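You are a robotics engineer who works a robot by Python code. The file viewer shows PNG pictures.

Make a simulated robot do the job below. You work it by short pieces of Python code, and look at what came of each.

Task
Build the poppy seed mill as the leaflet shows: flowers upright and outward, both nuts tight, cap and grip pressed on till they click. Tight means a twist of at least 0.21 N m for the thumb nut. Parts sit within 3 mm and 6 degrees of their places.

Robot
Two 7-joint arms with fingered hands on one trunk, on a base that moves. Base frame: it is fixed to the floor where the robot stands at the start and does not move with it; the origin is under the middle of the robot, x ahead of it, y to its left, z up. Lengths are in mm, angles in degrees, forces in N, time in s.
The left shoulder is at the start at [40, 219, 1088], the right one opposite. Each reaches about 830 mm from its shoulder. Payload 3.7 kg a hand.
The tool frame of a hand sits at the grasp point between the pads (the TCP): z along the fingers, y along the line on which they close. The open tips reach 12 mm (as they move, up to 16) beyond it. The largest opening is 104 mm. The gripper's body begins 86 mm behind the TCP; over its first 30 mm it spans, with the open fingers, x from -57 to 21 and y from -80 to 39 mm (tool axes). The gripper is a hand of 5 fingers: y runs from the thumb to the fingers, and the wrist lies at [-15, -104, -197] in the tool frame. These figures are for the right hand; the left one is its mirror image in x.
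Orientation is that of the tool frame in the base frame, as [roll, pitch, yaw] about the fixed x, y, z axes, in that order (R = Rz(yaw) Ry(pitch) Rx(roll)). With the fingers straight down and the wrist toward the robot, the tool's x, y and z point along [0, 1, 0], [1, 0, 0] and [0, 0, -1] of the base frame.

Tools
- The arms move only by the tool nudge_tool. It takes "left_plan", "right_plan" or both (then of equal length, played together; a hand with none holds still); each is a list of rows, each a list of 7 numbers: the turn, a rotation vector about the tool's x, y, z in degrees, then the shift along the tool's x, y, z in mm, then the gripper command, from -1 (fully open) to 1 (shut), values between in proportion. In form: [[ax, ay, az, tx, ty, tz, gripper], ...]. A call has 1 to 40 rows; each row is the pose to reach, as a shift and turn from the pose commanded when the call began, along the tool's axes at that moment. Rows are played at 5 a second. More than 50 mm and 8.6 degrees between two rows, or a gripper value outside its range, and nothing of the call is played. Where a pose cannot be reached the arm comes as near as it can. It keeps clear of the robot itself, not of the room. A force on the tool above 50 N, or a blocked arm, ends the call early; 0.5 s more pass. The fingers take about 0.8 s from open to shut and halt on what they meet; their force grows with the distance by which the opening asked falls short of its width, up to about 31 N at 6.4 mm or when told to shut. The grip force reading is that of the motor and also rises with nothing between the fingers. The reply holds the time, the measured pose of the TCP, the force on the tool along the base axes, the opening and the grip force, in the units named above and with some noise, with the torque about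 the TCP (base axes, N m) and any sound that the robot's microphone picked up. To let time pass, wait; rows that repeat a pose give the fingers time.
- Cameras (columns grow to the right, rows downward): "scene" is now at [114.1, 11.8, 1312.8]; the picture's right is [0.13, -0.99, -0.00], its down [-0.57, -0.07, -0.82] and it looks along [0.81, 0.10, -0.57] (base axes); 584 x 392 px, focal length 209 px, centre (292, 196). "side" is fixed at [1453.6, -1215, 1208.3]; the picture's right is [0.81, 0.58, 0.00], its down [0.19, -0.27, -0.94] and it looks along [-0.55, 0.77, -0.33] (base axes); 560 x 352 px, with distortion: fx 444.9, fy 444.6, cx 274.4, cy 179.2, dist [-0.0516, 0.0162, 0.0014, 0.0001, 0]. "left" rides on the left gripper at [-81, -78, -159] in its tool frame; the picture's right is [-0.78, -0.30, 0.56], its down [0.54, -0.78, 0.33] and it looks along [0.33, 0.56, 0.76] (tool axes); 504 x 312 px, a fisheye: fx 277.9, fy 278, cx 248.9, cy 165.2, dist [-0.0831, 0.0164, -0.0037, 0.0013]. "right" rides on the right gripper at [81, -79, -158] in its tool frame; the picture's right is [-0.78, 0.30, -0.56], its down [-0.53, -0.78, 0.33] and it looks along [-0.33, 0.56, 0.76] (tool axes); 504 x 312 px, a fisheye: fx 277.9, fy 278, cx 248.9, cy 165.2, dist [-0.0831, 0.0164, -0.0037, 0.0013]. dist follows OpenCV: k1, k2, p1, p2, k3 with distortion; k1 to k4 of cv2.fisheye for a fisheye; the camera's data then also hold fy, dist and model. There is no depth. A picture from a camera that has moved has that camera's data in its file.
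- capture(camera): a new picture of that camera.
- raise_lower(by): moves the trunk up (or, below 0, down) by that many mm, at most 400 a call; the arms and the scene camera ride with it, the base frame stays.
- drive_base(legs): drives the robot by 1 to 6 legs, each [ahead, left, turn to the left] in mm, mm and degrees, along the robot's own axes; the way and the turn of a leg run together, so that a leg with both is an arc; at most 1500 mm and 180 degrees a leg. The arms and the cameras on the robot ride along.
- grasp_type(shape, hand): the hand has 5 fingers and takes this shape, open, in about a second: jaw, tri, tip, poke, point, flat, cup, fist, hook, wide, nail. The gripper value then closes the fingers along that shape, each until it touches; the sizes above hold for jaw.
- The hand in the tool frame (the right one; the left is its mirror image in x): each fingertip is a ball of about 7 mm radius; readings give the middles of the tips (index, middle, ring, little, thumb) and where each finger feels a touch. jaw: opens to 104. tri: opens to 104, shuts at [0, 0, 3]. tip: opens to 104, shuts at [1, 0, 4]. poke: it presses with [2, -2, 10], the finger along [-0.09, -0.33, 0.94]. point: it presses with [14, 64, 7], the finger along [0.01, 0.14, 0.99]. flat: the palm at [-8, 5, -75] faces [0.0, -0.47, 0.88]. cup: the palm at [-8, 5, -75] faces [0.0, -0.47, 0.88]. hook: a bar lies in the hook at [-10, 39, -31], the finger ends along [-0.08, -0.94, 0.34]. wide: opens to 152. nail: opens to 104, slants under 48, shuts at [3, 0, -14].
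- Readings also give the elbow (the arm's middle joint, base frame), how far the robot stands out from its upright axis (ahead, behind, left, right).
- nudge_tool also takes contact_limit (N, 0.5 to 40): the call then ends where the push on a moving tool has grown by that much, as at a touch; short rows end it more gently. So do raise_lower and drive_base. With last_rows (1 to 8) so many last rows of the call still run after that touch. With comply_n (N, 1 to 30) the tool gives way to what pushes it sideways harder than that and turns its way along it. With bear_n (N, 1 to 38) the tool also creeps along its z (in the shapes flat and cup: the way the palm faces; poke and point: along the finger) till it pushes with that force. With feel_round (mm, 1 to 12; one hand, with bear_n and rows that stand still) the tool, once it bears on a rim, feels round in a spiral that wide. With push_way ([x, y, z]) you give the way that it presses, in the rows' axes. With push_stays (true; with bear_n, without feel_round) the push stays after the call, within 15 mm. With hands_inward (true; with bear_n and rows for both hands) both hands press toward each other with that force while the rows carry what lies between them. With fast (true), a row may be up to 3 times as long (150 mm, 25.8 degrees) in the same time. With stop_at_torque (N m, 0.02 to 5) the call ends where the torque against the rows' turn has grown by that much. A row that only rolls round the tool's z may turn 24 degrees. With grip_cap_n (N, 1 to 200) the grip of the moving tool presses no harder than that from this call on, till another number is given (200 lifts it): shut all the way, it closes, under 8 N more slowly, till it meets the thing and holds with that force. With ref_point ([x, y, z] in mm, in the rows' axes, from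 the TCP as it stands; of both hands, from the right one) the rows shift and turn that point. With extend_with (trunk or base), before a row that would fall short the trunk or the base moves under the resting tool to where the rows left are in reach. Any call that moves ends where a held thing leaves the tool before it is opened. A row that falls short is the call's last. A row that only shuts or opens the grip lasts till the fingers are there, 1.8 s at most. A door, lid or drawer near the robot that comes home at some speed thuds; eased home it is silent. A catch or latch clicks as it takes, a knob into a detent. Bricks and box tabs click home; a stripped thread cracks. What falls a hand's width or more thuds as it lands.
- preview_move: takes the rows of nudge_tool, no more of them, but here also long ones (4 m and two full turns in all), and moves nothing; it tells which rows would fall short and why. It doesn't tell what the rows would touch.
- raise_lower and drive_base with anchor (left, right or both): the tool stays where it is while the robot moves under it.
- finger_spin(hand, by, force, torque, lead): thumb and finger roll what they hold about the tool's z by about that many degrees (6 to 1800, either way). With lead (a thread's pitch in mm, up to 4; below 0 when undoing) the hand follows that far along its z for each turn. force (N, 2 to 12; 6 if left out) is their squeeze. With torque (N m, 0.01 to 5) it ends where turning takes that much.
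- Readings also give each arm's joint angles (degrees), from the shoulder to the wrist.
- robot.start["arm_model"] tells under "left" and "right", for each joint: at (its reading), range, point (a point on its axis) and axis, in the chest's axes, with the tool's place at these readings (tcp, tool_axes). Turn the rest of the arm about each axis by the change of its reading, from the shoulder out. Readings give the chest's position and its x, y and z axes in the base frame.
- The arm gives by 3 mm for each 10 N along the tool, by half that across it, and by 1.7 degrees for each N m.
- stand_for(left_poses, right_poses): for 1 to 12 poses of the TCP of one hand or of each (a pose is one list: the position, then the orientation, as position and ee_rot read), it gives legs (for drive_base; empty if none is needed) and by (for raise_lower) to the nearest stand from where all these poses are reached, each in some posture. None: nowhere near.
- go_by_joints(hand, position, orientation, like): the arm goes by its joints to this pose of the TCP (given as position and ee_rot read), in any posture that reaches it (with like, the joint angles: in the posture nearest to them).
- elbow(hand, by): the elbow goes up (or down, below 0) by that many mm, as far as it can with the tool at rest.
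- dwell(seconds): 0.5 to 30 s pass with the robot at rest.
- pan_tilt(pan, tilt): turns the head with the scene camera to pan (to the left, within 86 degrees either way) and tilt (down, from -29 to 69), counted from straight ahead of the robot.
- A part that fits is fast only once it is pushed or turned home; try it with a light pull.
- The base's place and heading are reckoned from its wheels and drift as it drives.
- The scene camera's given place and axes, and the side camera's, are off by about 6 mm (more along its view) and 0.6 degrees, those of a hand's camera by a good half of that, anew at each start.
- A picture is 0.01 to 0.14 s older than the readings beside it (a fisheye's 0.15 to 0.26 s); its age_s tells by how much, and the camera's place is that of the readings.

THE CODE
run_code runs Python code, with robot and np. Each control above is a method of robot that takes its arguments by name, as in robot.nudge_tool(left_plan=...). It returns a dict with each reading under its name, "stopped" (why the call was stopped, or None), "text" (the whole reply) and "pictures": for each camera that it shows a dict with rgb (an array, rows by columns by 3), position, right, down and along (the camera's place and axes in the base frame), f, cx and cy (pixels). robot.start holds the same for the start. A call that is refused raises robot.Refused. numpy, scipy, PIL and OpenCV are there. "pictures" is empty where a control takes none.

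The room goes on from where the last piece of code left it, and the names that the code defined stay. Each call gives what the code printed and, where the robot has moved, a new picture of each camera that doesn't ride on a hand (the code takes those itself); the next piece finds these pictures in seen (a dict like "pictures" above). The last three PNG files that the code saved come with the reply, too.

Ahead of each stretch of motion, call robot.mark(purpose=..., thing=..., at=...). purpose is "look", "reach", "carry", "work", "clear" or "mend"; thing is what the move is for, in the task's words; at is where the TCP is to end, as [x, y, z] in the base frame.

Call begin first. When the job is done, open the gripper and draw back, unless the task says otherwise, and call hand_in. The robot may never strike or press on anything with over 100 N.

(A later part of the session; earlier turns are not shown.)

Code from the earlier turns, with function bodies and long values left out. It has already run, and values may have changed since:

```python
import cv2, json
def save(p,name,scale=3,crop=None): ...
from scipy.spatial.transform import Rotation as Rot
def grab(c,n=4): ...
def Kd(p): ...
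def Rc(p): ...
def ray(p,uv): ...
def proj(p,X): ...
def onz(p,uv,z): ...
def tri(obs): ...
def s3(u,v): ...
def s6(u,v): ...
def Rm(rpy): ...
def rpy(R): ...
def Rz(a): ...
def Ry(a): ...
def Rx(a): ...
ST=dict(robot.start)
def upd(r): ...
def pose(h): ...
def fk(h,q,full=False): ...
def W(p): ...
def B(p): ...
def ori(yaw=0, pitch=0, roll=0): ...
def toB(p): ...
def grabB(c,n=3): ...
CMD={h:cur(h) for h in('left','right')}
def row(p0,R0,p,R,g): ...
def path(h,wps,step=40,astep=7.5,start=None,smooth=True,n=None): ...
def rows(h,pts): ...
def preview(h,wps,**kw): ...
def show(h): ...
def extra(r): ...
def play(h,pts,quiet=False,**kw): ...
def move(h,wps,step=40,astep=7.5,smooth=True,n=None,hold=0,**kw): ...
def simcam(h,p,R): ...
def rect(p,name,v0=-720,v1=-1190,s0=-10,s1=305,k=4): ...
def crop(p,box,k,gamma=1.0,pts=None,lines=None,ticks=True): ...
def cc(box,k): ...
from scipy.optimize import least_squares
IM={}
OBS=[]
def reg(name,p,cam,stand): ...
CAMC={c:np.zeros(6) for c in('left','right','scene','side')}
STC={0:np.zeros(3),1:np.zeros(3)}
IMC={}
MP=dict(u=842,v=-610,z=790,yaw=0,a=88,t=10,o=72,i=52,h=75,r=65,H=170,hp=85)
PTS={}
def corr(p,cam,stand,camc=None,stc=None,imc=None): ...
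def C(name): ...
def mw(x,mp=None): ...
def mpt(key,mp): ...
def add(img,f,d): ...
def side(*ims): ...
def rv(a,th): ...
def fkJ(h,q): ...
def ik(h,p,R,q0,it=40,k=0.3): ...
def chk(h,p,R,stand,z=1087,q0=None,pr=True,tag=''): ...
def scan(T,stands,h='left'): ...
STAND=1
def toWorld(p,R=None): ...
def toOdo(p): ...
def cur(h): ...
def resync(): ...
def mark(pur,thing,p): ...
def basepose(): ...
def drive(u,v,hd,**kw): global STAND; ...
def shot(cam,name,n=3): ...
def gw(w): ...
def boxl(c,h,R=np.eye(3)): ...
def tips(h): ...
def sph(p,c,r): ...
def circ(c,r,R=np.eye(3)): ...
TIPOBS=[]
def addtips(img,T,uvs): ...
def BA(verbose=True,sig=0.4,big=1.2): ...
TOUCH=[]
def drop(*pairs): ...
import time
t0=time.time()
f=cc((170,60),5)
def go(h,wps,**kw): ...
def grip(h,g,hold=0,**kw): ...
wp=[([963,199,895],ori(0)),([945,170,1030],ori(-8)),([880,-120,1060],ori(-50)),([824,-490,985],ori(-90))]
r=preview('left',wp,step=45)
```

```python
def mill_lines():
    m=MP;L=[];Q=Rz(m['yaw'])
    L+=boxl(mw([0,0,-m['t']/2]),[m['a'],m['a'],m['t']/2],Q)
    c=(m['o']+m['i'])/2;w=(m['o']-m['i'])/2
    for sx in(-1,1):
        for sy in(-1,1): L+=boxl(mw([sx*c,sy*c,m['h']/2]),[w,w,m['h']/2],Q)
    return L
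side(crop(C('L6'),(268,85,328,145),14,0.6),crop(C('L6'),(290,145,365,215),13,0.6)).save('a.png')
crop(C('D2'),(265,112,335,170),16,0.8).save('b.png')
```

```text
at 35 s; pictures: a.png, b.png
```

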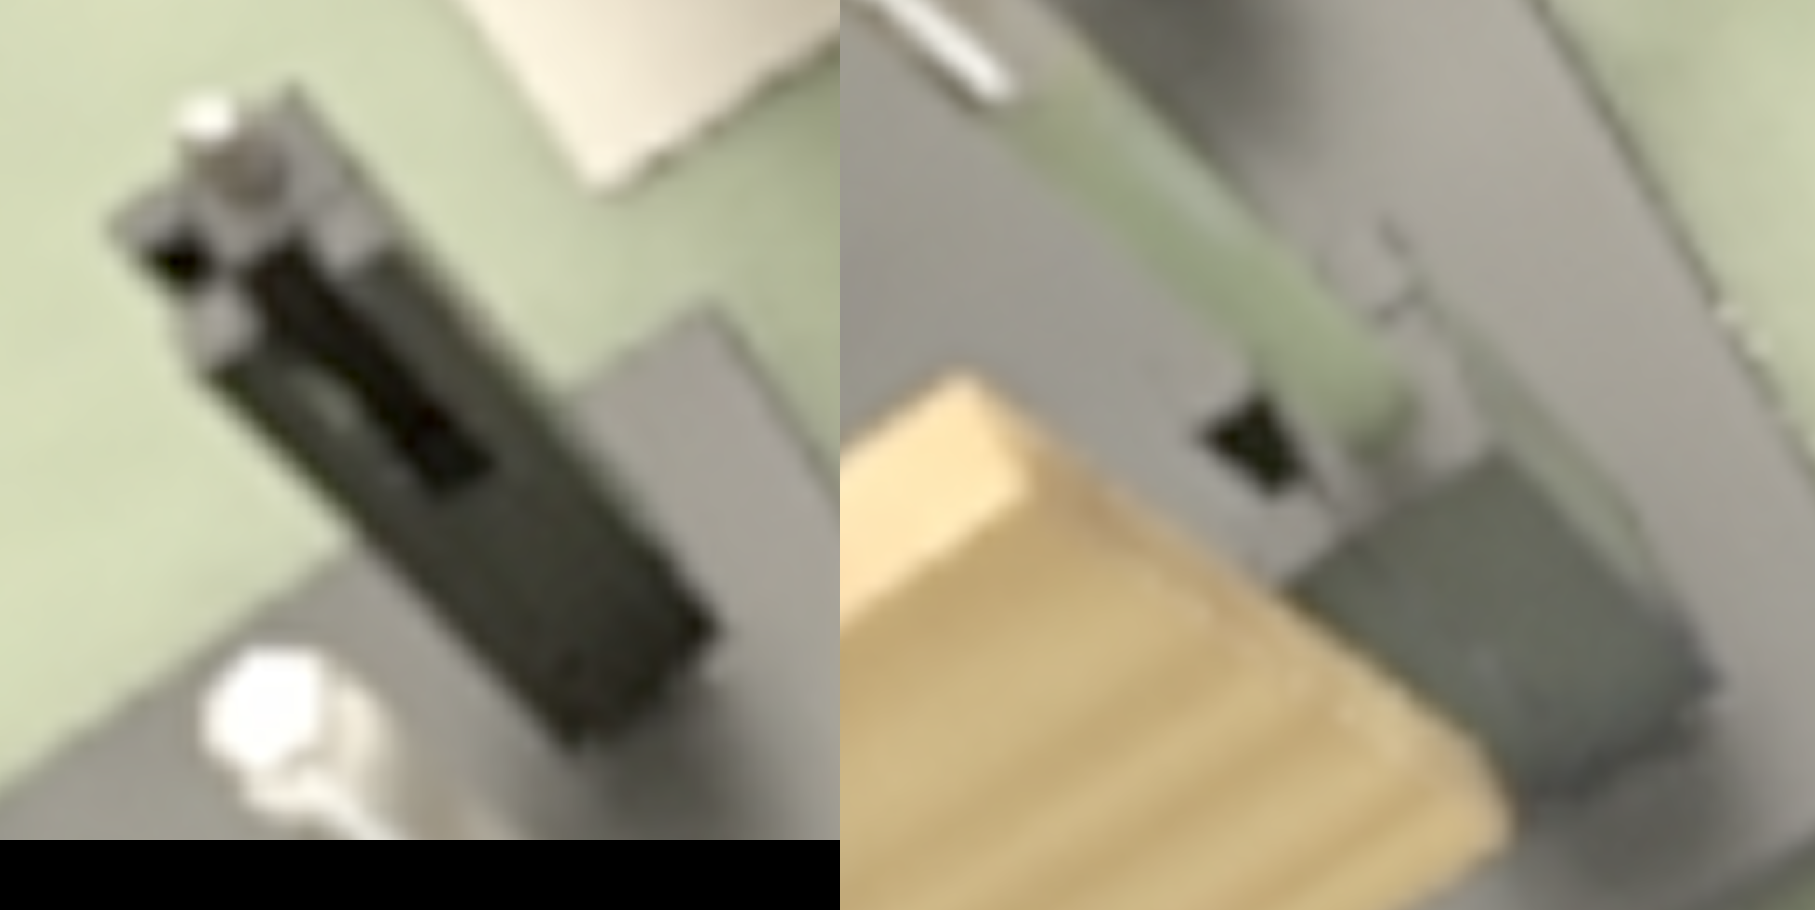

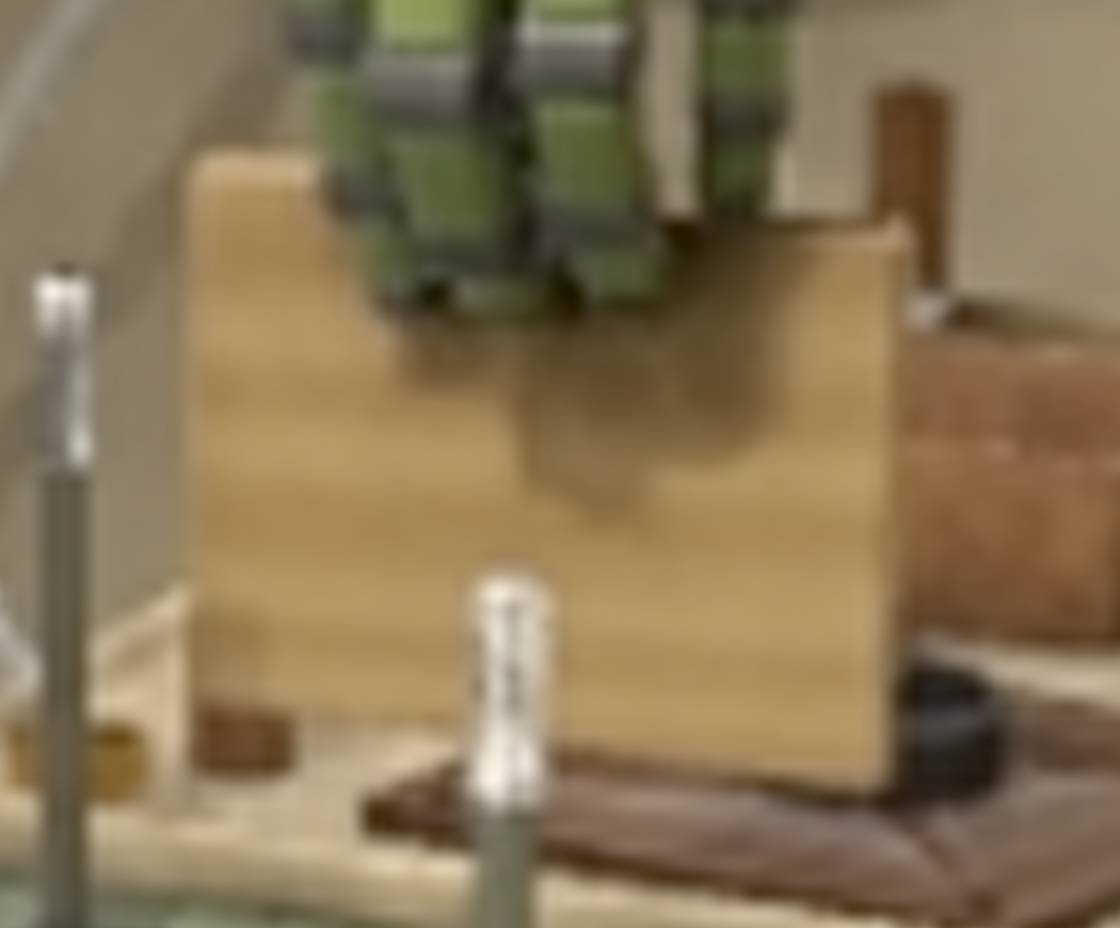

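```python
fa=cc((268,85),14);fb=lambda u,v:(290+(u-840)/13,145+v/13);f5=cc((150,60),5)
add('L6',fa,{'-o,-o,h':(293,78),'-i,-o,h':(105,218),'-i,-i,h':(197,378),'-o,-i,h':(395,243),'-i,-i,0':(578,757),'-o,-i,0':(722,635),'-r,-r,hp':(207,117),'-a,-a,0':(708,305),'-r,r,H':(265,708)})
add('L6',fb,{'-o,o,h':(1497,450),'-i,o,h':(1280,588),'-o,o,0':(1722,685)})
add('L6',f5,{'-a,a,0':(1135,708),'a,a,0':(570,1008),'i,-i,0':(520,582)})
BA()
def tom(X): return (np.array(X)-[MP['u'],MP['v'],MP['z']])@Rz(MP['yaw'])
zt=MP['z']+MP['h']
print('grooves',tom(onz(C('L6'),[fa(256,332),fa(342,272),fa(215,270),fa(300,222),fa(135,262),fa(178,305),fb(1195,437),fb(1235,505),fb(1262,392),fb(1312,478)],zt)).round(1))
def fitpose(obs,p0,R0,dims=None,pri=(10,10,10,10,10,10),dpri=1.5,sig=0.4,pr=True):
    """obs: (cam, point or fn(dims), uv). pose prior in the object's axes: rot deg (3), shift mm (3)"""
    dims=np.array(dims if dims is not None else [],float)
    def un(x): return p0+R0@x[3:6],R0@Rot.from_rotvec(np.radians(x[:3])).as_matrix(),dims+x[6:]
    def res(x):
        p,R,d=un(x)
        r=[(proj(c,p+R@np.array(X(d) if callable(X) else X,float))-np.array(uv))/sig for c,X,uv in obs]
        return np.r_[np.concatenate(r),x[:6]/np.array(pri),x[6:]/dpri]
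    s=least_squares(res,np.zeros(6+len(dims)));p,R,d=un(s.x)
    if pr:
        sd=np.sqrt(np.diag(np.linalg.inv(s.jac.T@s.jac)))
        print('fit',s.x[:6].round(1),'dims',d.round(1),'sd',sd.round(1),'res',(s.fun[:2*len(obs)]*sig).round(1))
    return p,R,d
def pc(sx,sy,sz): return lambda d:[sx*d[0]/2,sy*d[1]/2,sz*d[2]]
cL=C('L6');IM['D2']['p'].update({k:IM['D']['p'][k] for k in('position','right','down','along')});IMC['D2']=IMC['D'];cD=C('D2');fd=cc((265,112),16)
p,R=cur('left')
obs=[(cL,pc(-1,1,0),fb(965,370)),(cL,pc(-1,-1,0),fb(1030,485)),(cL,pc(-1,-1,1),fb(1512,833)),(cL,pc(1,-1,1),f5(485,1035)),
 (cD,pc(-1,1,0),fd(186,183)),(cD,pc(-1,1,1),fd(190,700)),(cD,pc(1,1,0),fd(888,255)),(cD,pc(1,1,1),fd(885,797)),(cD,pc(1,-1,0),fd(912,222))]
pp,RP,PD=fitpose(obs,p+R@[11.5,-1.7,-7],R,[110,7,84],pri=(10,5,5,5,1,4))
print(tom(pp),tom(pp+RP@[0,0,PD[2]]))
LL=boxl(pp+RP@[0,0,PD[2]/2],PD/2,RP)
crop(cL,(210,80,390,280),7,0.7,lines=LL+mill_lines()).save('a.png')
```

```text
tips L3 [-0.3  0.6]
tips L4 [ 0.5 -0.7]
rms {'D': 0.29, 'L0': 0.28, 'L1': 0.36, 'L2': 0.37, 'L3': 0.31, 'L4': 0.21, 'L6': 1.07, 'R0': 0.2, 'R1': 0.36, 'R4': 0.46, 'S0': 0.27, 'S1': 0.33}
  big L6 -a,a,0 [-1.2  0.4]
  big L6 a,a,0 [0.7 1.6]
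  big L6 i,-i,0 [ 3.4 -3.6]
  big R4 -a,-a,0 [ 1.3 -0.1]
MP {'u': 837.7, 'v': -601.0, 'z': 795.3, 'yaw': -0.2, 'a': 89.0, 't': 12.4, 'o': 70.5, 'i': 49.1, 'h': 84.5, 'r': 63.0, 'H': 186.9, 'hp': 95.5}
cam {'left': [-0.07, -0.22, 0.05, -0.49, -0.56, 1.38], 'right': [0.08, 0.2, -0.23, 1.87, -1.59, 2.31], 'scene': [0.37, 0.13, 0.08, -4.64, 4.13, -2.97], 'side': [0.08, -0.09, -0.12, -1.51, -3.4, -4.59]}
st {0: [-2.19, -4.07, -0.06], 1: [0.0, 0.0, 0.0], 2: [-1.46, -1.76, -0.43]}
grooves [[-55.5 -49.   84.5]
 [-65.2 -48.9  84.5]
 [-55.1 -58.1  84.5]
 [-64.3 -56.8  84.5]
 [-48.9 -64.8  84.5]
 [-50.5 -57.2  84.5]
 [-48.8  55.7  84.5]
 [-49.2  62.9  84.5]
 [-55.5  55.6  84.5]
 [-55.9  64.5  84.5]]
fit [ 1.2 -0.3 -3.  -0.8  1.   0.9] dims [110.6   7.4  82.4] sd [0.3 0.2 0.3 0.3 0.4 0.5 0.5 0.4 0.7] res [ 0.1 -0.1  0.1  0.  -0.2  0.3  0.3 -0.2  0.1 -0.3 -0.   0.3  0.7 -0.7
 -0.2 -0.4  0.2  0.7]
[ -6.04180479 106.03390212 194.71268673] [ -6.30699411 107.75420562 112.2918906 ]
at 35 s; pictures: a.png
```

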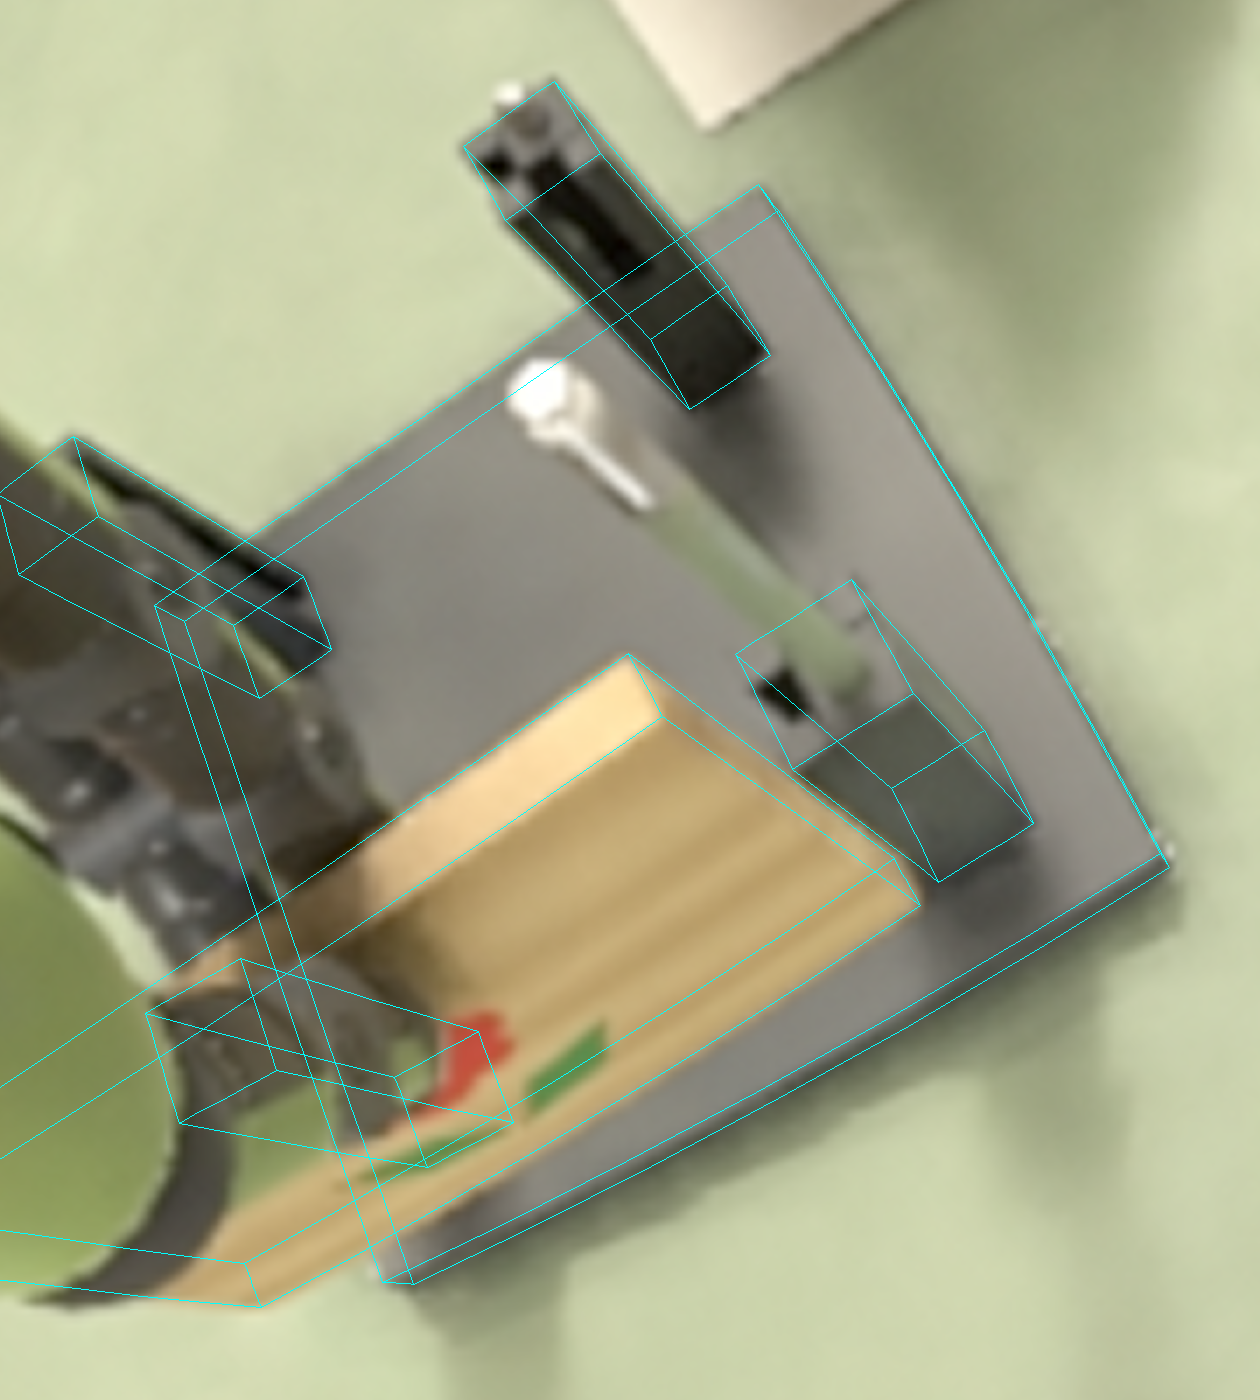

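```python
add('L6',f5,{'i,-i,0':(535,557)});drop(('L6','a,a,0'),('R4','-a,-a,0'));BA(False);print({k:round(float(v),1) for k,v in MP.items()})
cL=C('L6');IMC['D2']=IMC['D'];cD=C('D2');obs=[(cL if i<4 else cD,o[1],o[2]) for i,o in enumerate(obs)]
p,R=cur('left')
pp,RP,PD=fitpose(obs,p+R@[11.5,-1.7,-7],R,[110,7.4,83],pri=(10,5,5,5,1,4))
HELD=dict(p=R.T@(pp-p),R=R.T@RP);print(HELD['p'])
def tool_for(po,Ro):
    Rt=Ro@HELD['R'].T;return np.array(po)-Rt@HELD['p'],Rt
def held():
    p,R=cur('left');return p+R@HELD['p'],R@HELD['R']
def mo(y): return ori(y+MP['yaw'])
zb=MP['h']+4+PD[2]
move('left',[tool_for(mw([0.3,80,zb+8]),mo(-90)),tool_for(mw([0,60,zb]),mo(-90))],step=15,astep=3,hold=1)
po,Ro=held();print(tom(po),tom(po+Ro@[0,0,PD[2]]))
shot('left','L7')
def sideshot(n):
    shot('side',n);IMC[n]=IMC['D'];return C(n)
sideshot('D3')
LL=boxl(po+Ro@[0,0,PD[2]/2],PD/2,Ro)
side(crop(C('L7'),(225,140,355,280),8,0.7),crop(C('L7'),(225,140,355,280),8,0.7,lines=LL+mill_lines())).save('a.png')
crop(C('D3'),(255,120,335,200),12,0.7,lines=LL).save('b.png')
```

```text
{'u': 837.5, 'v': -600.8, 'z': 795.4, 'yaw': -0.2, 'a': 89.1, 't': 12.4, 'o': 70.5, 'i': 49.1, 'h': 84.5, 'r': 63.0, 'H': 186.8, 'hp': 95.5}
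fit [ 1.3 -0.3 -3.  -0.8  1.   0.9] dims [110.5   7.5  82.2] sd [0.3 0.2 0.3 0.3 0.4 0.5 0.5 0.4 0.7] res [ 0.1 -0.2  0.1  0.  -0.2  0.2  0.3 -0.2  0.1 -0.3 -0.   0.3  0.7 -0.7
 -0.2 -0.5  0.2  0.7]
[10.67220302 -0.72632518 -6.09264025]
left t 36.5 pos [ 823.9 -541.2  959. ] err [-3.1 -0.  -0.9] rot err [ 0.4 -0.1  0.5] F [-0.9 -0.6 -0.7] T [-0.01  0.    0.03] w 0.1 gf 22.0 q [84.3, 61.9, -88.1, 86.6, 99.5, -50.5, -20.6]
  | left_touch: [[-6.4, 3.0, 5.0], [10.0, 1.9, 3.6], [27.0, 0.4, 0.0], -, [0.1, -6.4, 2.6]] | left joints allow a turn about the tool's z of: [90.0, -200.0]
[ -3.13374212  59.99057264 169.73757315] [-3.06458036 60.52708867 87.55295559]
at 37 s; pictures: scene, side, b.png
```

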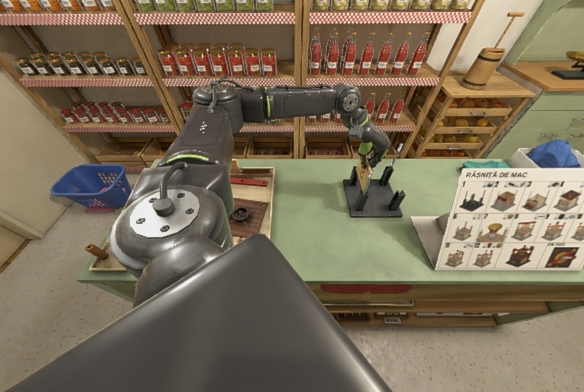

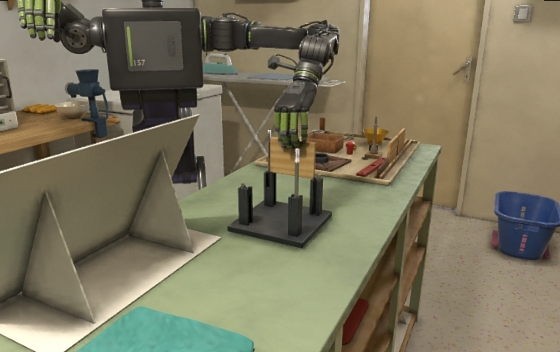

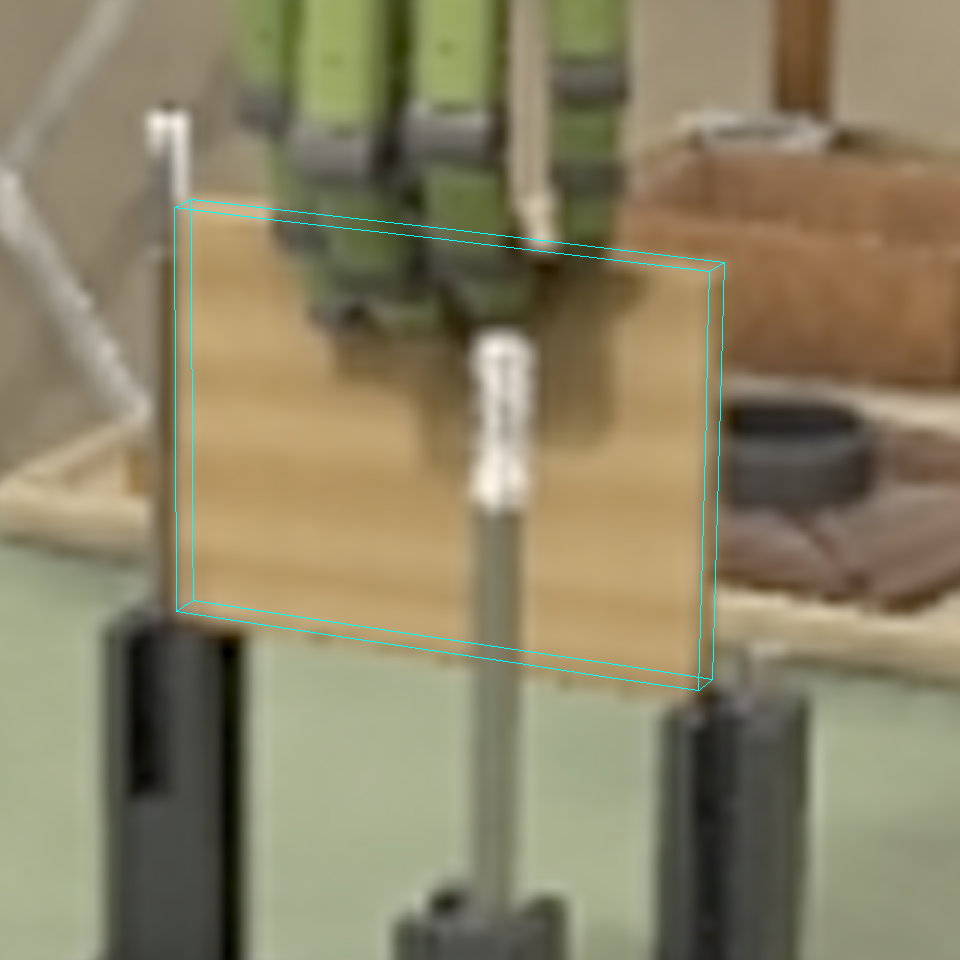

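```python
side(crop(C('L7'),(235,140,355,280),8,0.7),crop(C('L7'),(235,140,355,280),8,0.7,lines=LL+mill_lines())).save('a.png')
```

```text
at 37 s; pictures: a.png
```

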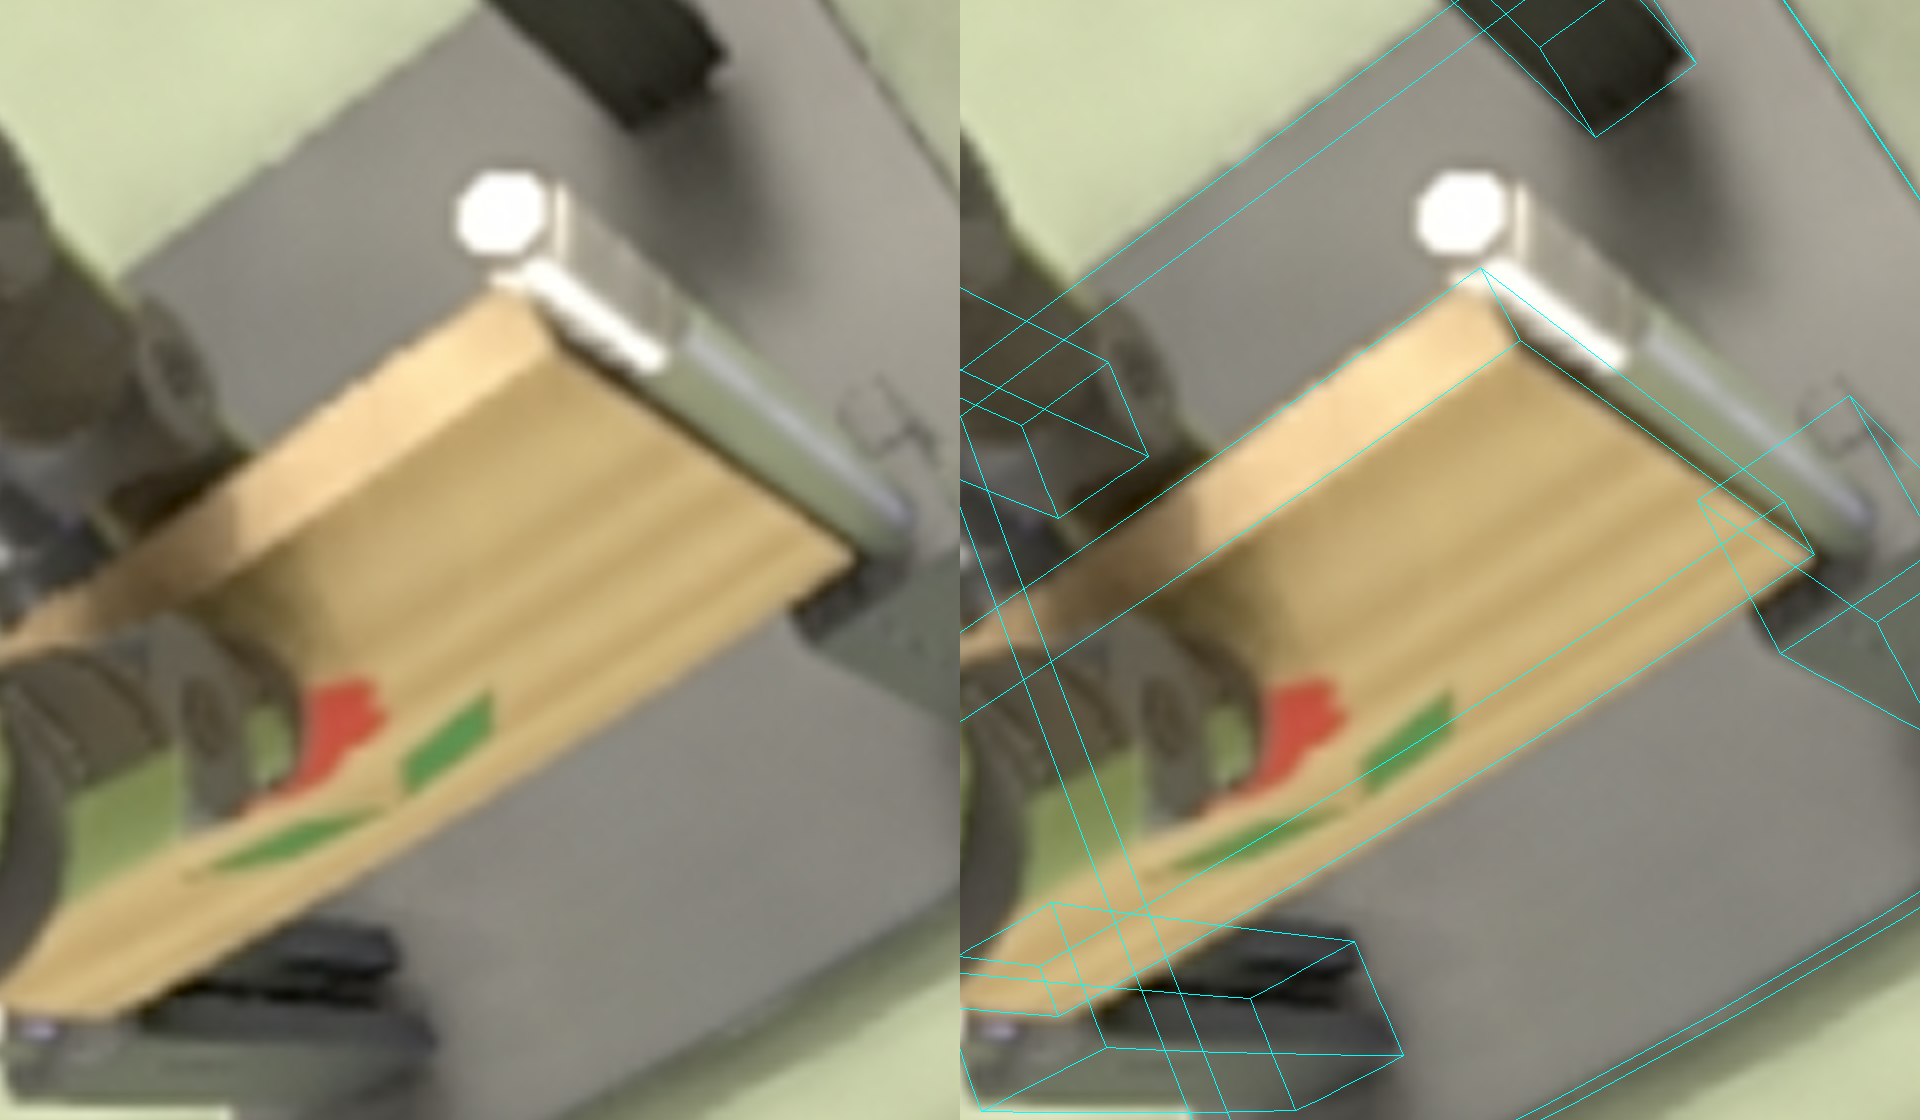

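```python
def fine(h,p,R,hold=1,**kw):
    CMD[h]=cur(h);return move(h,[(p,R)],step=15,astep=3,hold=hold,**kw)
fine('left',*tool_for(mw([0,60,zb-1.5]),mo(-90)))
po,Ro=held();print(tom(po),tom(po+Ro@[0,0,PD[2]]))
b=tom(po+Ro@[0,0,PD[2]])
if abs(b[0])<0.9 and abs(b[1]-60)<0.7:
    r=move('left',[tool_for(mw([0,60,zb-20]),mo(-90))],step=3,contact_limit=3)
    po,Ro=held();print(r['stopped'],tom(po),tom(po+Ro@[0,0,PD[2]]))
```

```text
left t 37.0 pos [ 827.  -541.2  957.8] err [ 0.  -0.1 -0.6] rot err [-0. -0. -0.] F [-0.7 -0.5 -0.7] T [0.01 0.02 0.  ] w 0.1 gf 22.5 q [83.9, 61.8, -87.7, 85.6, 100.7, -50.3, -22.5]
  | left_touch: [[-7.2, 2.9, 5.2], [10.3, 1.7, 4.1], [27.6, 1.6, -0.3], -, [0.1, -5.6, 2.7]] | left joints allow a turn about the tool's z of: [80.0, -200.0]
[1.10777601e-02 5.99073523e+01 1.68531687e+02] [5.43334076e-02 5.98703066e+01 8.63453088e+01]
left t 38.7 pos [ 827.8 -541.9  940.8] err [ 0.8 -0.7  0.9] rot err [-0.  -0.  -0.1] F [ 0.3 -0.1 -0.2] T [-0.    0.04  0.03] w 0.1 gf 22.2 q [81.7, 61.4, -87.8, 84.8, 100.5, -48.4, -23.6]
  | left_touch: [[-7.2, 3.1, 5.5], [9.7, 2.2, 4.1], [26.7, 0.4, -0.1], -, [0.2, -5.2, 2.6]] | left joints allow a turn about the tool's z of: [80.0, -200.0]
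None [  0.81382576  59.24345549 151.53168698] [ 0.85701669 59.20633434 69.34530883]
at 39 s; pictures: scene, side
```

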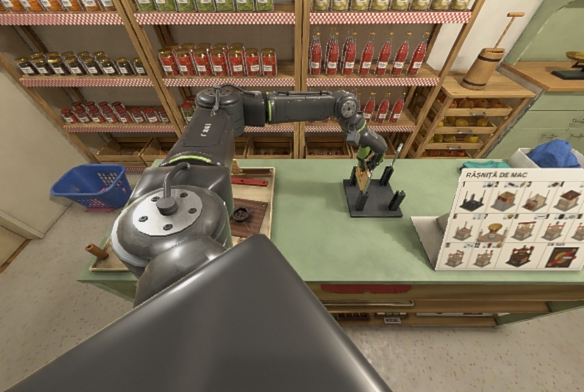

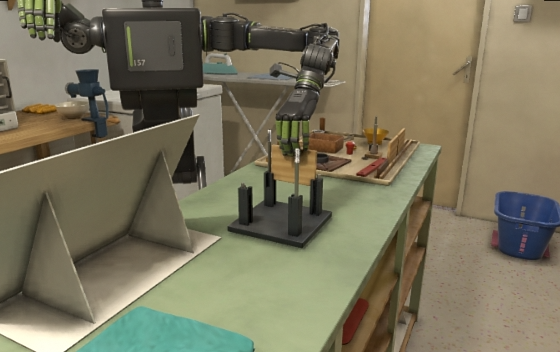

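```python
r=move('left',[tool_for(mw([-0.5,60.4,PD[2]-4]),mo(-90))],step=5,contact_limit=5)
po,Ro=held();print(r['stopped'],tom(po),tom(po+Ro@[0,0,PD[2]]))
shot('left','L8');crop(C('L8'),(200,40,480,312),5,0.7,lines=mill_lines()).save('a.png')
```

```text
left t 42.4 pos [ 827.1 -543.6  872.6] err [0. 0. 0.] rot err [0. 0. 0.] F [-0.8  0.1  1.1] T [ 0.02 -0.04 -0.01] w 0.1 gf 22.4 q [74.7, 59.1, -89.6, 81.3, 100.7, -40.3, -27.5]
  | left_touch: [[-6.3, 2.3, 5.1], [9.7, 1.2, 3.6], [27.1, 0.6, 0.4], [41.8, 0.5, -7.1], [-0.1, -6.5, 2.4]] | left joints allow a turn about the tool's z of: [70.0, -190.0] | stopped in row 15 (left hand): the force on the tool changed by as much as was asked; the commanded pose now lies on the row's line, as far along as the tool got
stopped in row 15 (left hand): the force on the tool changed by as much as was asked; the commanded pose now lies on the row's line, as far along as the tool got [ 0.1038347  57.53787142 83.35022964] [ 0.29025009 57.49285066  1.1640555 ]
at 42 s; pictures: scene, side, a.png
```

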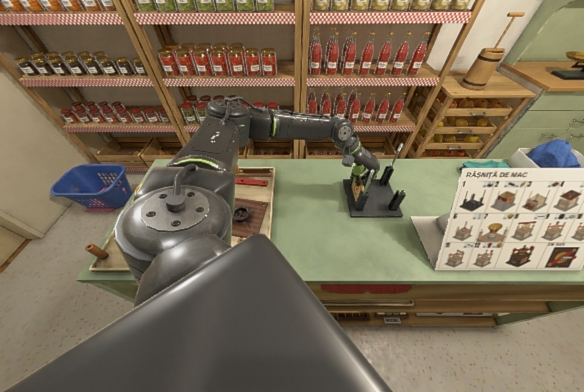

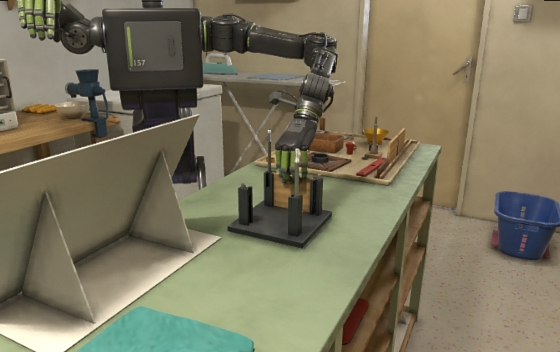

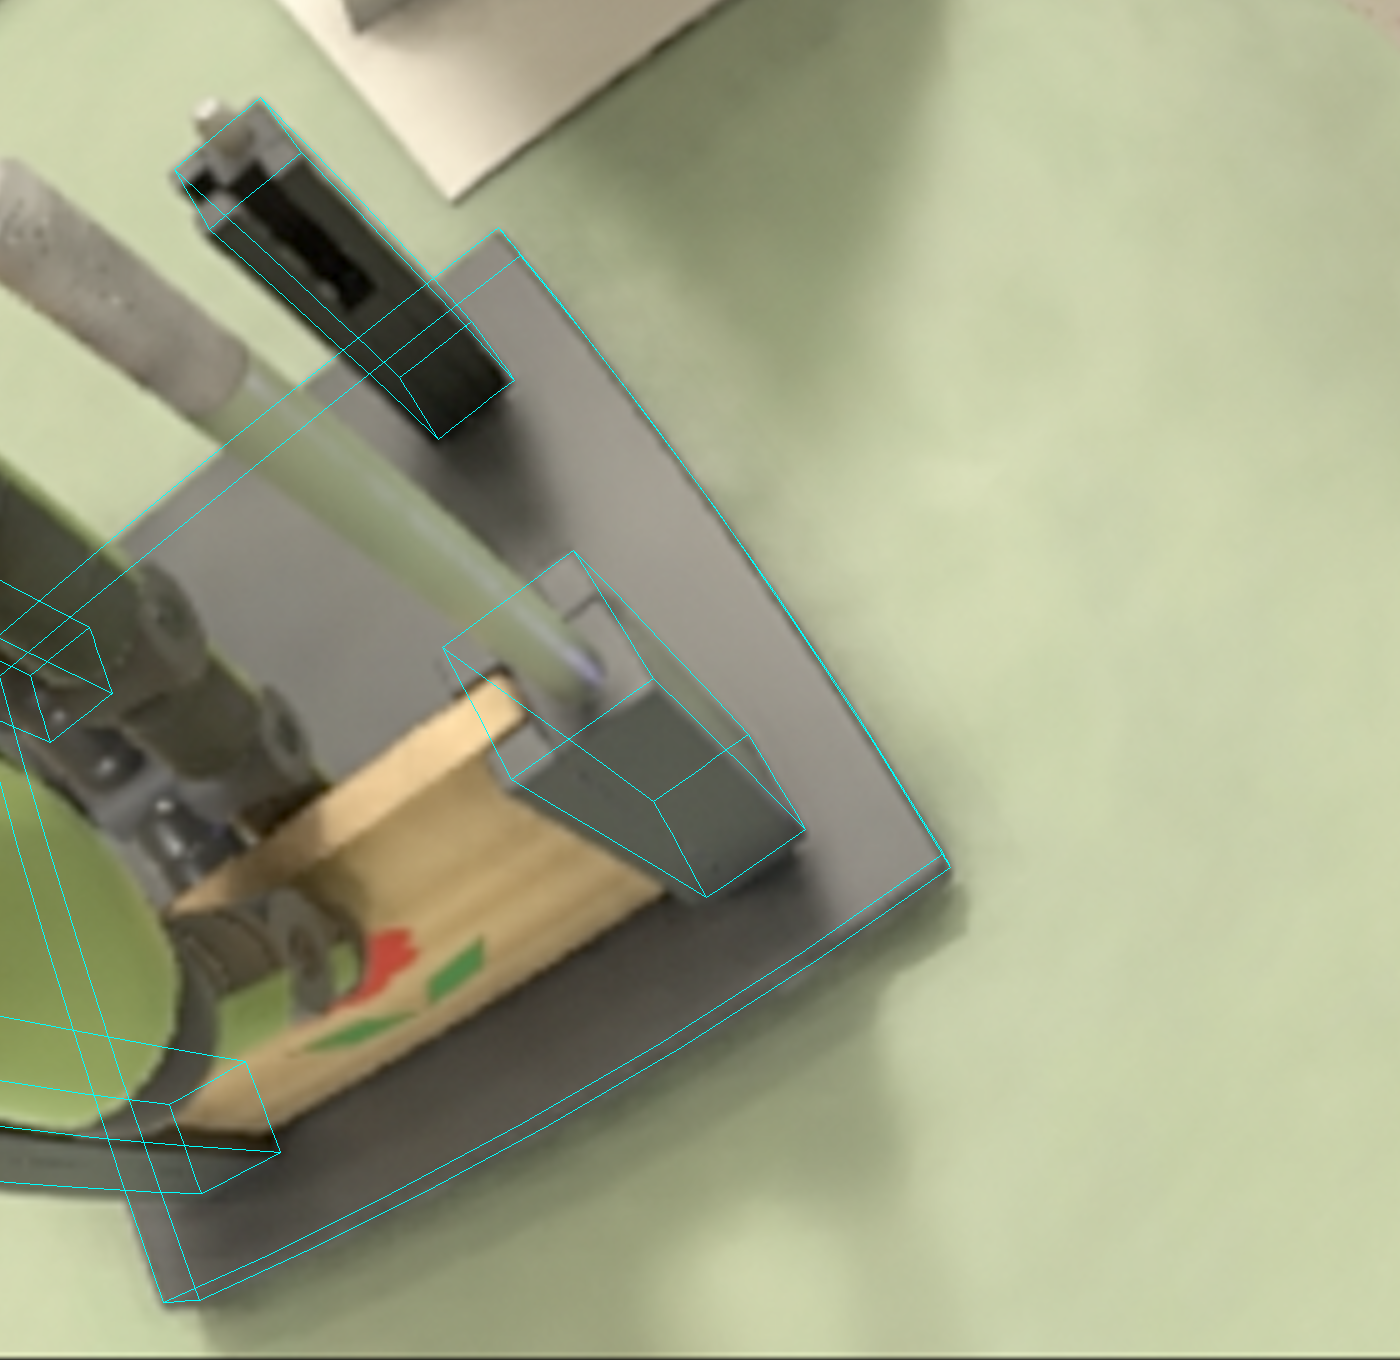

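```python
f=cc((200,40),5)
add('L8',f,{'-o,-o,h':(258,97),'-i,-o,h':(170,174),'-i,-i,h':(205,232),'-o,-i,h':(303,153),'-i,-i,0':(438,440),'-o,-i,0':(512,381),'-r,-r,hp':(207,110),'-a,-a,0':(497,230),'-o,o,h':(652,684),'-i,o,h':(512,787),'-o,o,0':(803,832),'-i,o,0':(706,901),'-a,a,0':(945,852),'i,o,0':(279,1155)})
p,R=cur('left')
mark('clear','flower panel',p+[0,0,60])
grip('left',gw(26))
move('left',[(p+[0,3,45],R)],step=25)
mark('reach','flower panel',[965,74,862])
move('left',[([845,-480,990],ori(-80)),([900,-170,1040],ori(-35)),([962,55,965],ori(0),gw(30)),([966,74,893],ori(0))],step=45,hold=1)
shot('left','L9');BA();show('left')
crop(C('L9'),(170,60,504,312),5,pts=tips('left')+[PTS[k] for k in ['fl2','fl3','p2TL','p2TR','p3TL','p3TR','brL','brM','railTL','railTR','shaft','wa2']]).save('left.png')
```

```text
left t 43.6 pos [ 827.1 -543.2  872.1] err [-0.   0.3 -0.5] rot err [0.  0.1 0.1] F [0.2 0.2 0.4] T [ 0.03 -0.01 -0.01] w 25.6 gf 0.1 q [74.6, 59.1, -89.6, 81.3, 100.8, -40.3, -27.6]
  | left_mean force: [-0.13, -0.28, 0.31] | right_mean force: [-0.06, -0.38, -0.02] | left joints allow a turn about the tool's z of: [70.0, -190.0]
left t 44.5 pos [ 826.4 -539.   918.2] err [-0.7  1.6  0.6] rot err [0.  0.1 0.1] F [0.3 0.  0.1] T [-0.03 -0.01 -0.02] w 25.3 gf 0.1 q [78.7, 61.3, -87.6, 84.4, 100.0, -45.8, -24.7]
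  | left joints allow a turn about the tool's z of: [80.0, -200.0]
left t 49.3 pos [970.3  76.4 892.2] err [ 4.3  2.4 -0.8] rot err [ 0.  -0.   0.1] F [0.  0.2 0.5] T [-0.05  0.02  0.  ] w 28.6 gf 0.1 q [100.4, 120.4, -110.7, 72.6, 83.2, -40.4, 8.4]
  | left joints allow a turn about the tool's z of: [50.0, -120.0]
tips L3 [-0.3  0.6]
tips L4 [ 0.5 -0.7]
rms {'D': 0.29, 'L0': 0.29, 'L1': 0.36, 'L2': 0.38, 'L3': 0.31, 'L4': 0.21, 'L6': 0.55, 'L8': 0.35, 'R0': 0.2, 'R1': 0.36, 'R4': 0.4, 'S0': 0.28, 'S1': 0.33}
  big L6 i,-i,0 [0.5 1.4]
MP {'u': 837.4, 'v': -600.5, 'z': 795.5, 'yaw': -0.1, 'a': 89.0, 't': 12.4, 'o': 70.5, 'i': 49.0, 'h': 84.4, 'r': 63.0, 'H': 186.7, 'hp': 95.2}
cam {'left': [-0.15, -0.24, 0.08, -0.42, -0.82, 1.48], 'right': [0.08, 0.18, -0.24, 1.43, -1.75, 2.22], 'scene': [0.35, 0.12, 0.07, -4.97, 4.07, -2.78], 'side': [0.08, -0.11, -0.12, -1.22, -3.76, -3.58]}
st {0: [-2.1, -4.64, -0.05], 1: [0.0, 0.0, 0.0], 2: [-1.93, -1.77, -0.44]}
left t 49.3 pos [970.1  76.4 892.2] err [ 4.3  2.4 -0.8] rot err [ 0.  -0.   0.1] F [0.  0.2 0.5] T [-0.05  0.02  0.  ] w 28.6 gf 0.1 q [100.4, 120.4, -110.7, 72.6, 83.2, -40.4, 8.4]
at 49 s; pictures: scene, side, left.png
```

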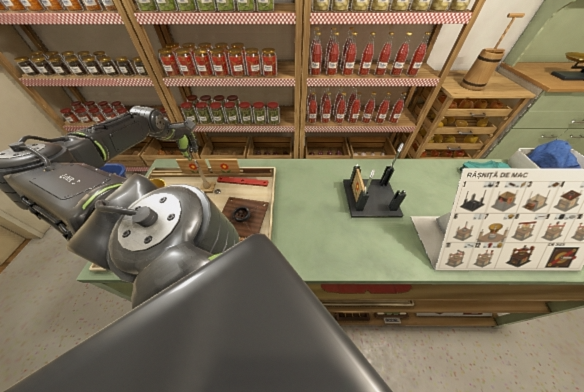

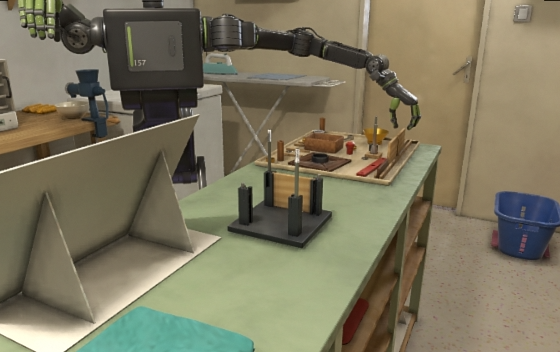

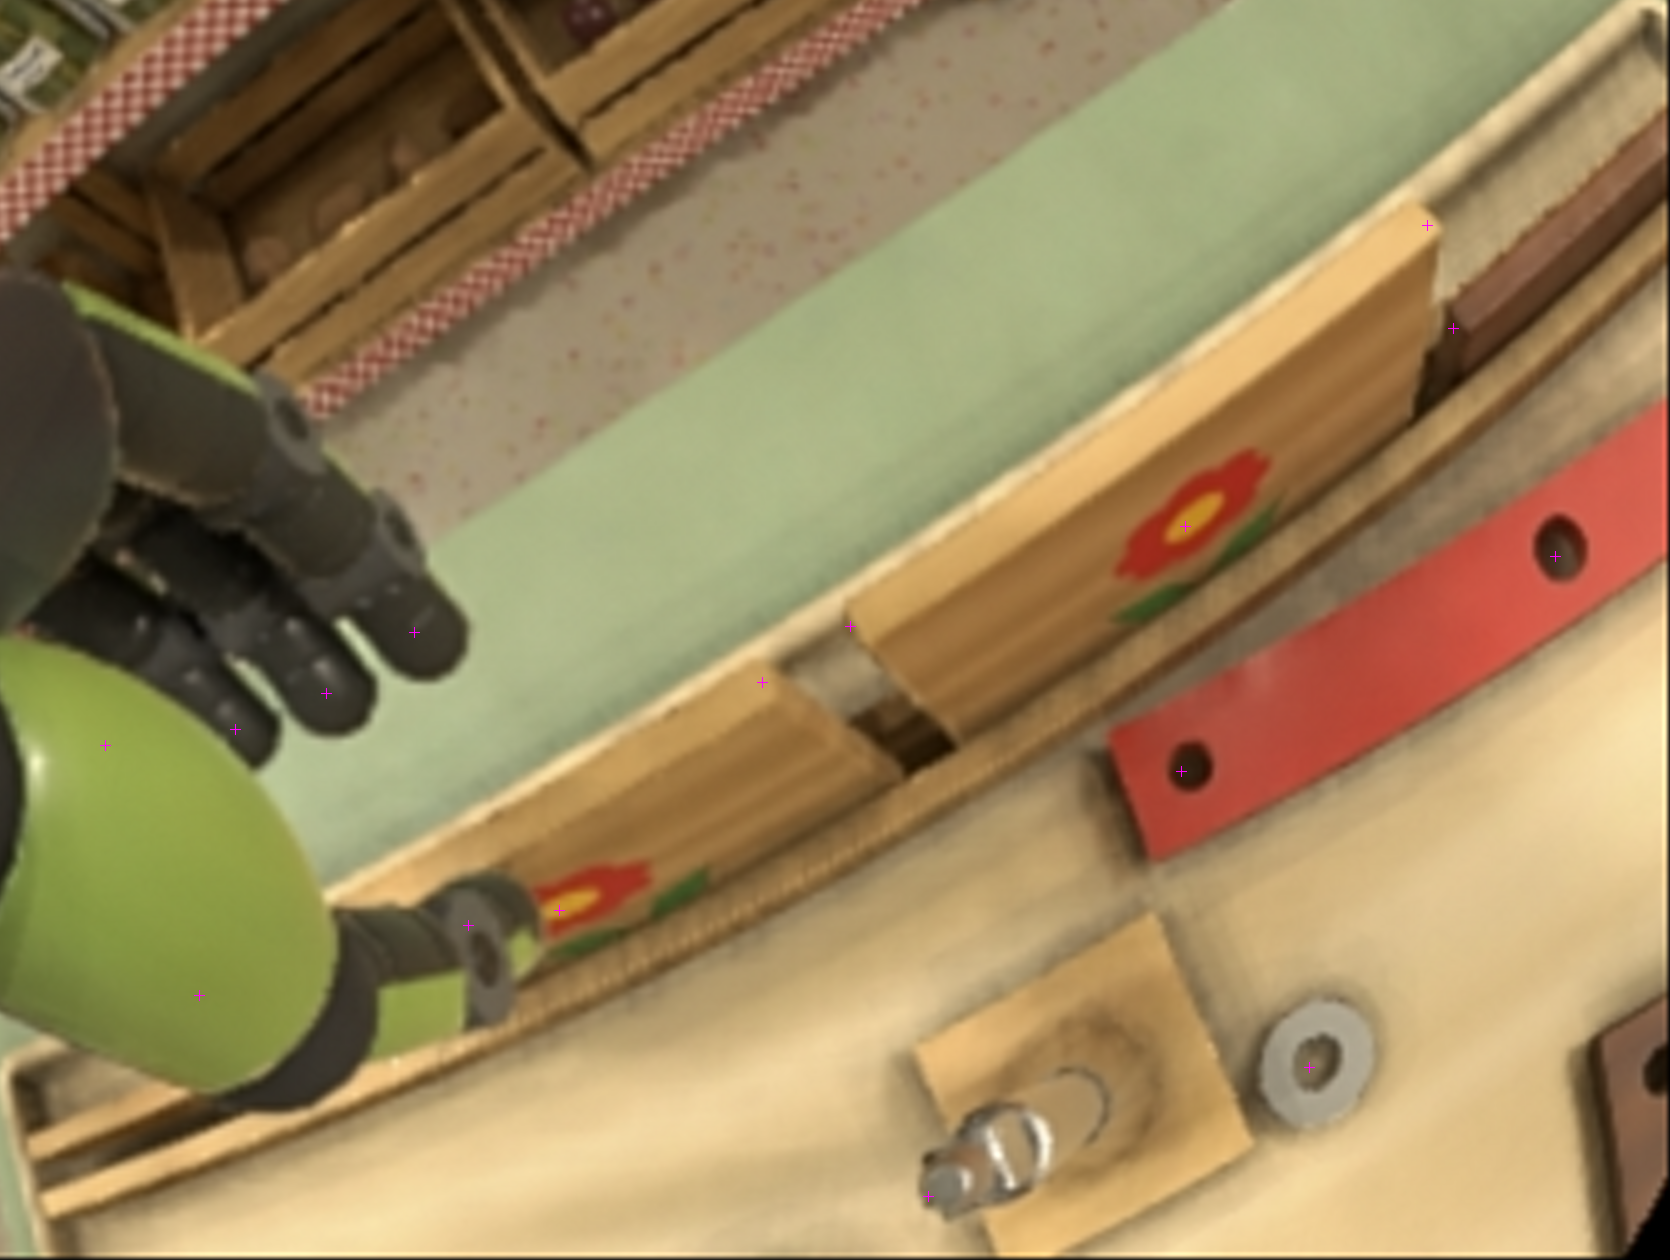

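```python
for n,e in IM.items():
    if 'tcp' in e and e['cam']=='left':
        p,R=e['tcp'];c=e['p'];Rr=R.T@Rc(c)
        if n=='L2': Rr0=Rr
        print(n,(R.T@(c['position']-p)).round(2),Rot.from_matrix(Rr0.T@Rr).as_rotvec(degrees=True).round(2),IMC.get(n,np.zeros(6)).round(2))
r=robot.capture(camera='left');print(r['text'],r['taken'])
for i in range(3):
    q=robot.capture(camera='left')['pictures']['left'];print(q['position'],q['along'])
print(ST['left_fingertips'])
```

```text
L2 [ -81.49  -78.64 -157.79] [ 0. -0.  0.] [-0.05 -0.09  0.   -0.33  0.18 -0.05]
L3 [ -80.29  -77.63 -157.01] [-0.25 -0.05  0.01] [ 0.01  0.04  0.01  0.26 -0.02 -0.17]
L4 [ -80.44  -79.84 -158.79] [-0.14 -0.1   0.  ] [-0.01 -0.02 -0.02 -0.15  0.    0.17]
L5 [ -80.89  -78.5  -157.6 ] [-0.15 -0.15  0.1 ] [0. 0. 0. 0. 0. 0.]
L6 [ -81.06  -78.9  -159.28] [-0.15 -0.06  0.12] [ 0.    0.02 -0.    0.19  0.02  0.2 ]
L7 [ -80.79  -77.82 -158.51] [-0.2   0.05  0.21] [0. 0. 0. 0. 0. 0.]
L8 [ -80.56  -80.1  -158.37] [-0.21 -0.16  0.05] [-0.    0.02  0.02  0.09 -0.15  0.09]
L9 [ -81.21  -79.61 -158.2 ] [-0.07 -0.1   0.03] [0. 0. 0. 0. 0. 0.]
taken 
[ 877.8  148.7 1050.4] [ 0.4908  0.425  -0.7606]
[ 877.8  148.7 1050.4] [ 0.4908  0.425  -0.7606]
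[ 877.8  148.7 1050.4] [ 0.4908  0.425  -0.7606]
[[-5.9, 22.2, 3.9], [11.8, 22.1, 4.6], [27.1, 23.0, 0.4], [43.2, 25.5, -12.1], [1.1, -22.4, 2.6]]
at 49 s; pictures: none, as the robot has not moved
```

```python
for i in range(3):
    r=upd(robot.dwell(seconds=0.5));q=robot.capture(camera='left')['pictures']['left'];q2=robot.capture(camera='right')['pictures']['right']
    print(r['left_position'],r['left_ee_rot'],q['position'],q['along'],'|',r['right_position'],q2['position'],q2['along'])
shot('left','L9b')
a=cv2.cvtColor(IM['L9']['p']['rgb'],cv2.COLOR_RGB2GRAY).astype(np.float32);b=cv2.cvtColor(IM['L9b']['p']['rgb'],cv2.COLOR_RGB2GRAY).astype(np.float32)
print(cv2.phaseCorrelate(a[100:300,300:490],b[100:300,300:490]))
```

```text
[942.1, 242.6, 892.1] [180.0, 0.1, 100.0] [ 877.9  148.9 1050.3] [ 0.4904  0.425  -0.7609] | [454.6, -668.9, 1195.6] [ 429.7 -549.5 1348. ] [ 0.2979 -0.6387 -0.7095]
[942.1, 242.6, 892.1] [180.0, 0.1, 100.0] [ 877.8  148.9 1050.3] [ 0.4904  0.4249 -0.7609] | [454.6, -668.9, 1195.6] [ 429.7 -549.5 1348. ] [ 0.298  -0.6387 -0.7095]
[942.1, 242.7, 892.1] [180.0, 0.1, 100.0] [ 877.8  148.9 1050.3] [ 0.4903  0.4249 -0.7609] | [454.6, -668.9, 1195.6] [ 429.7 -549.5 1348. ] [ 0.298  -0.6387 -0.7095]
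((-0.6310866003315283, 1.0116366222032553), 0.7203667666514715)
at 51 s; pictures: scene, side
```

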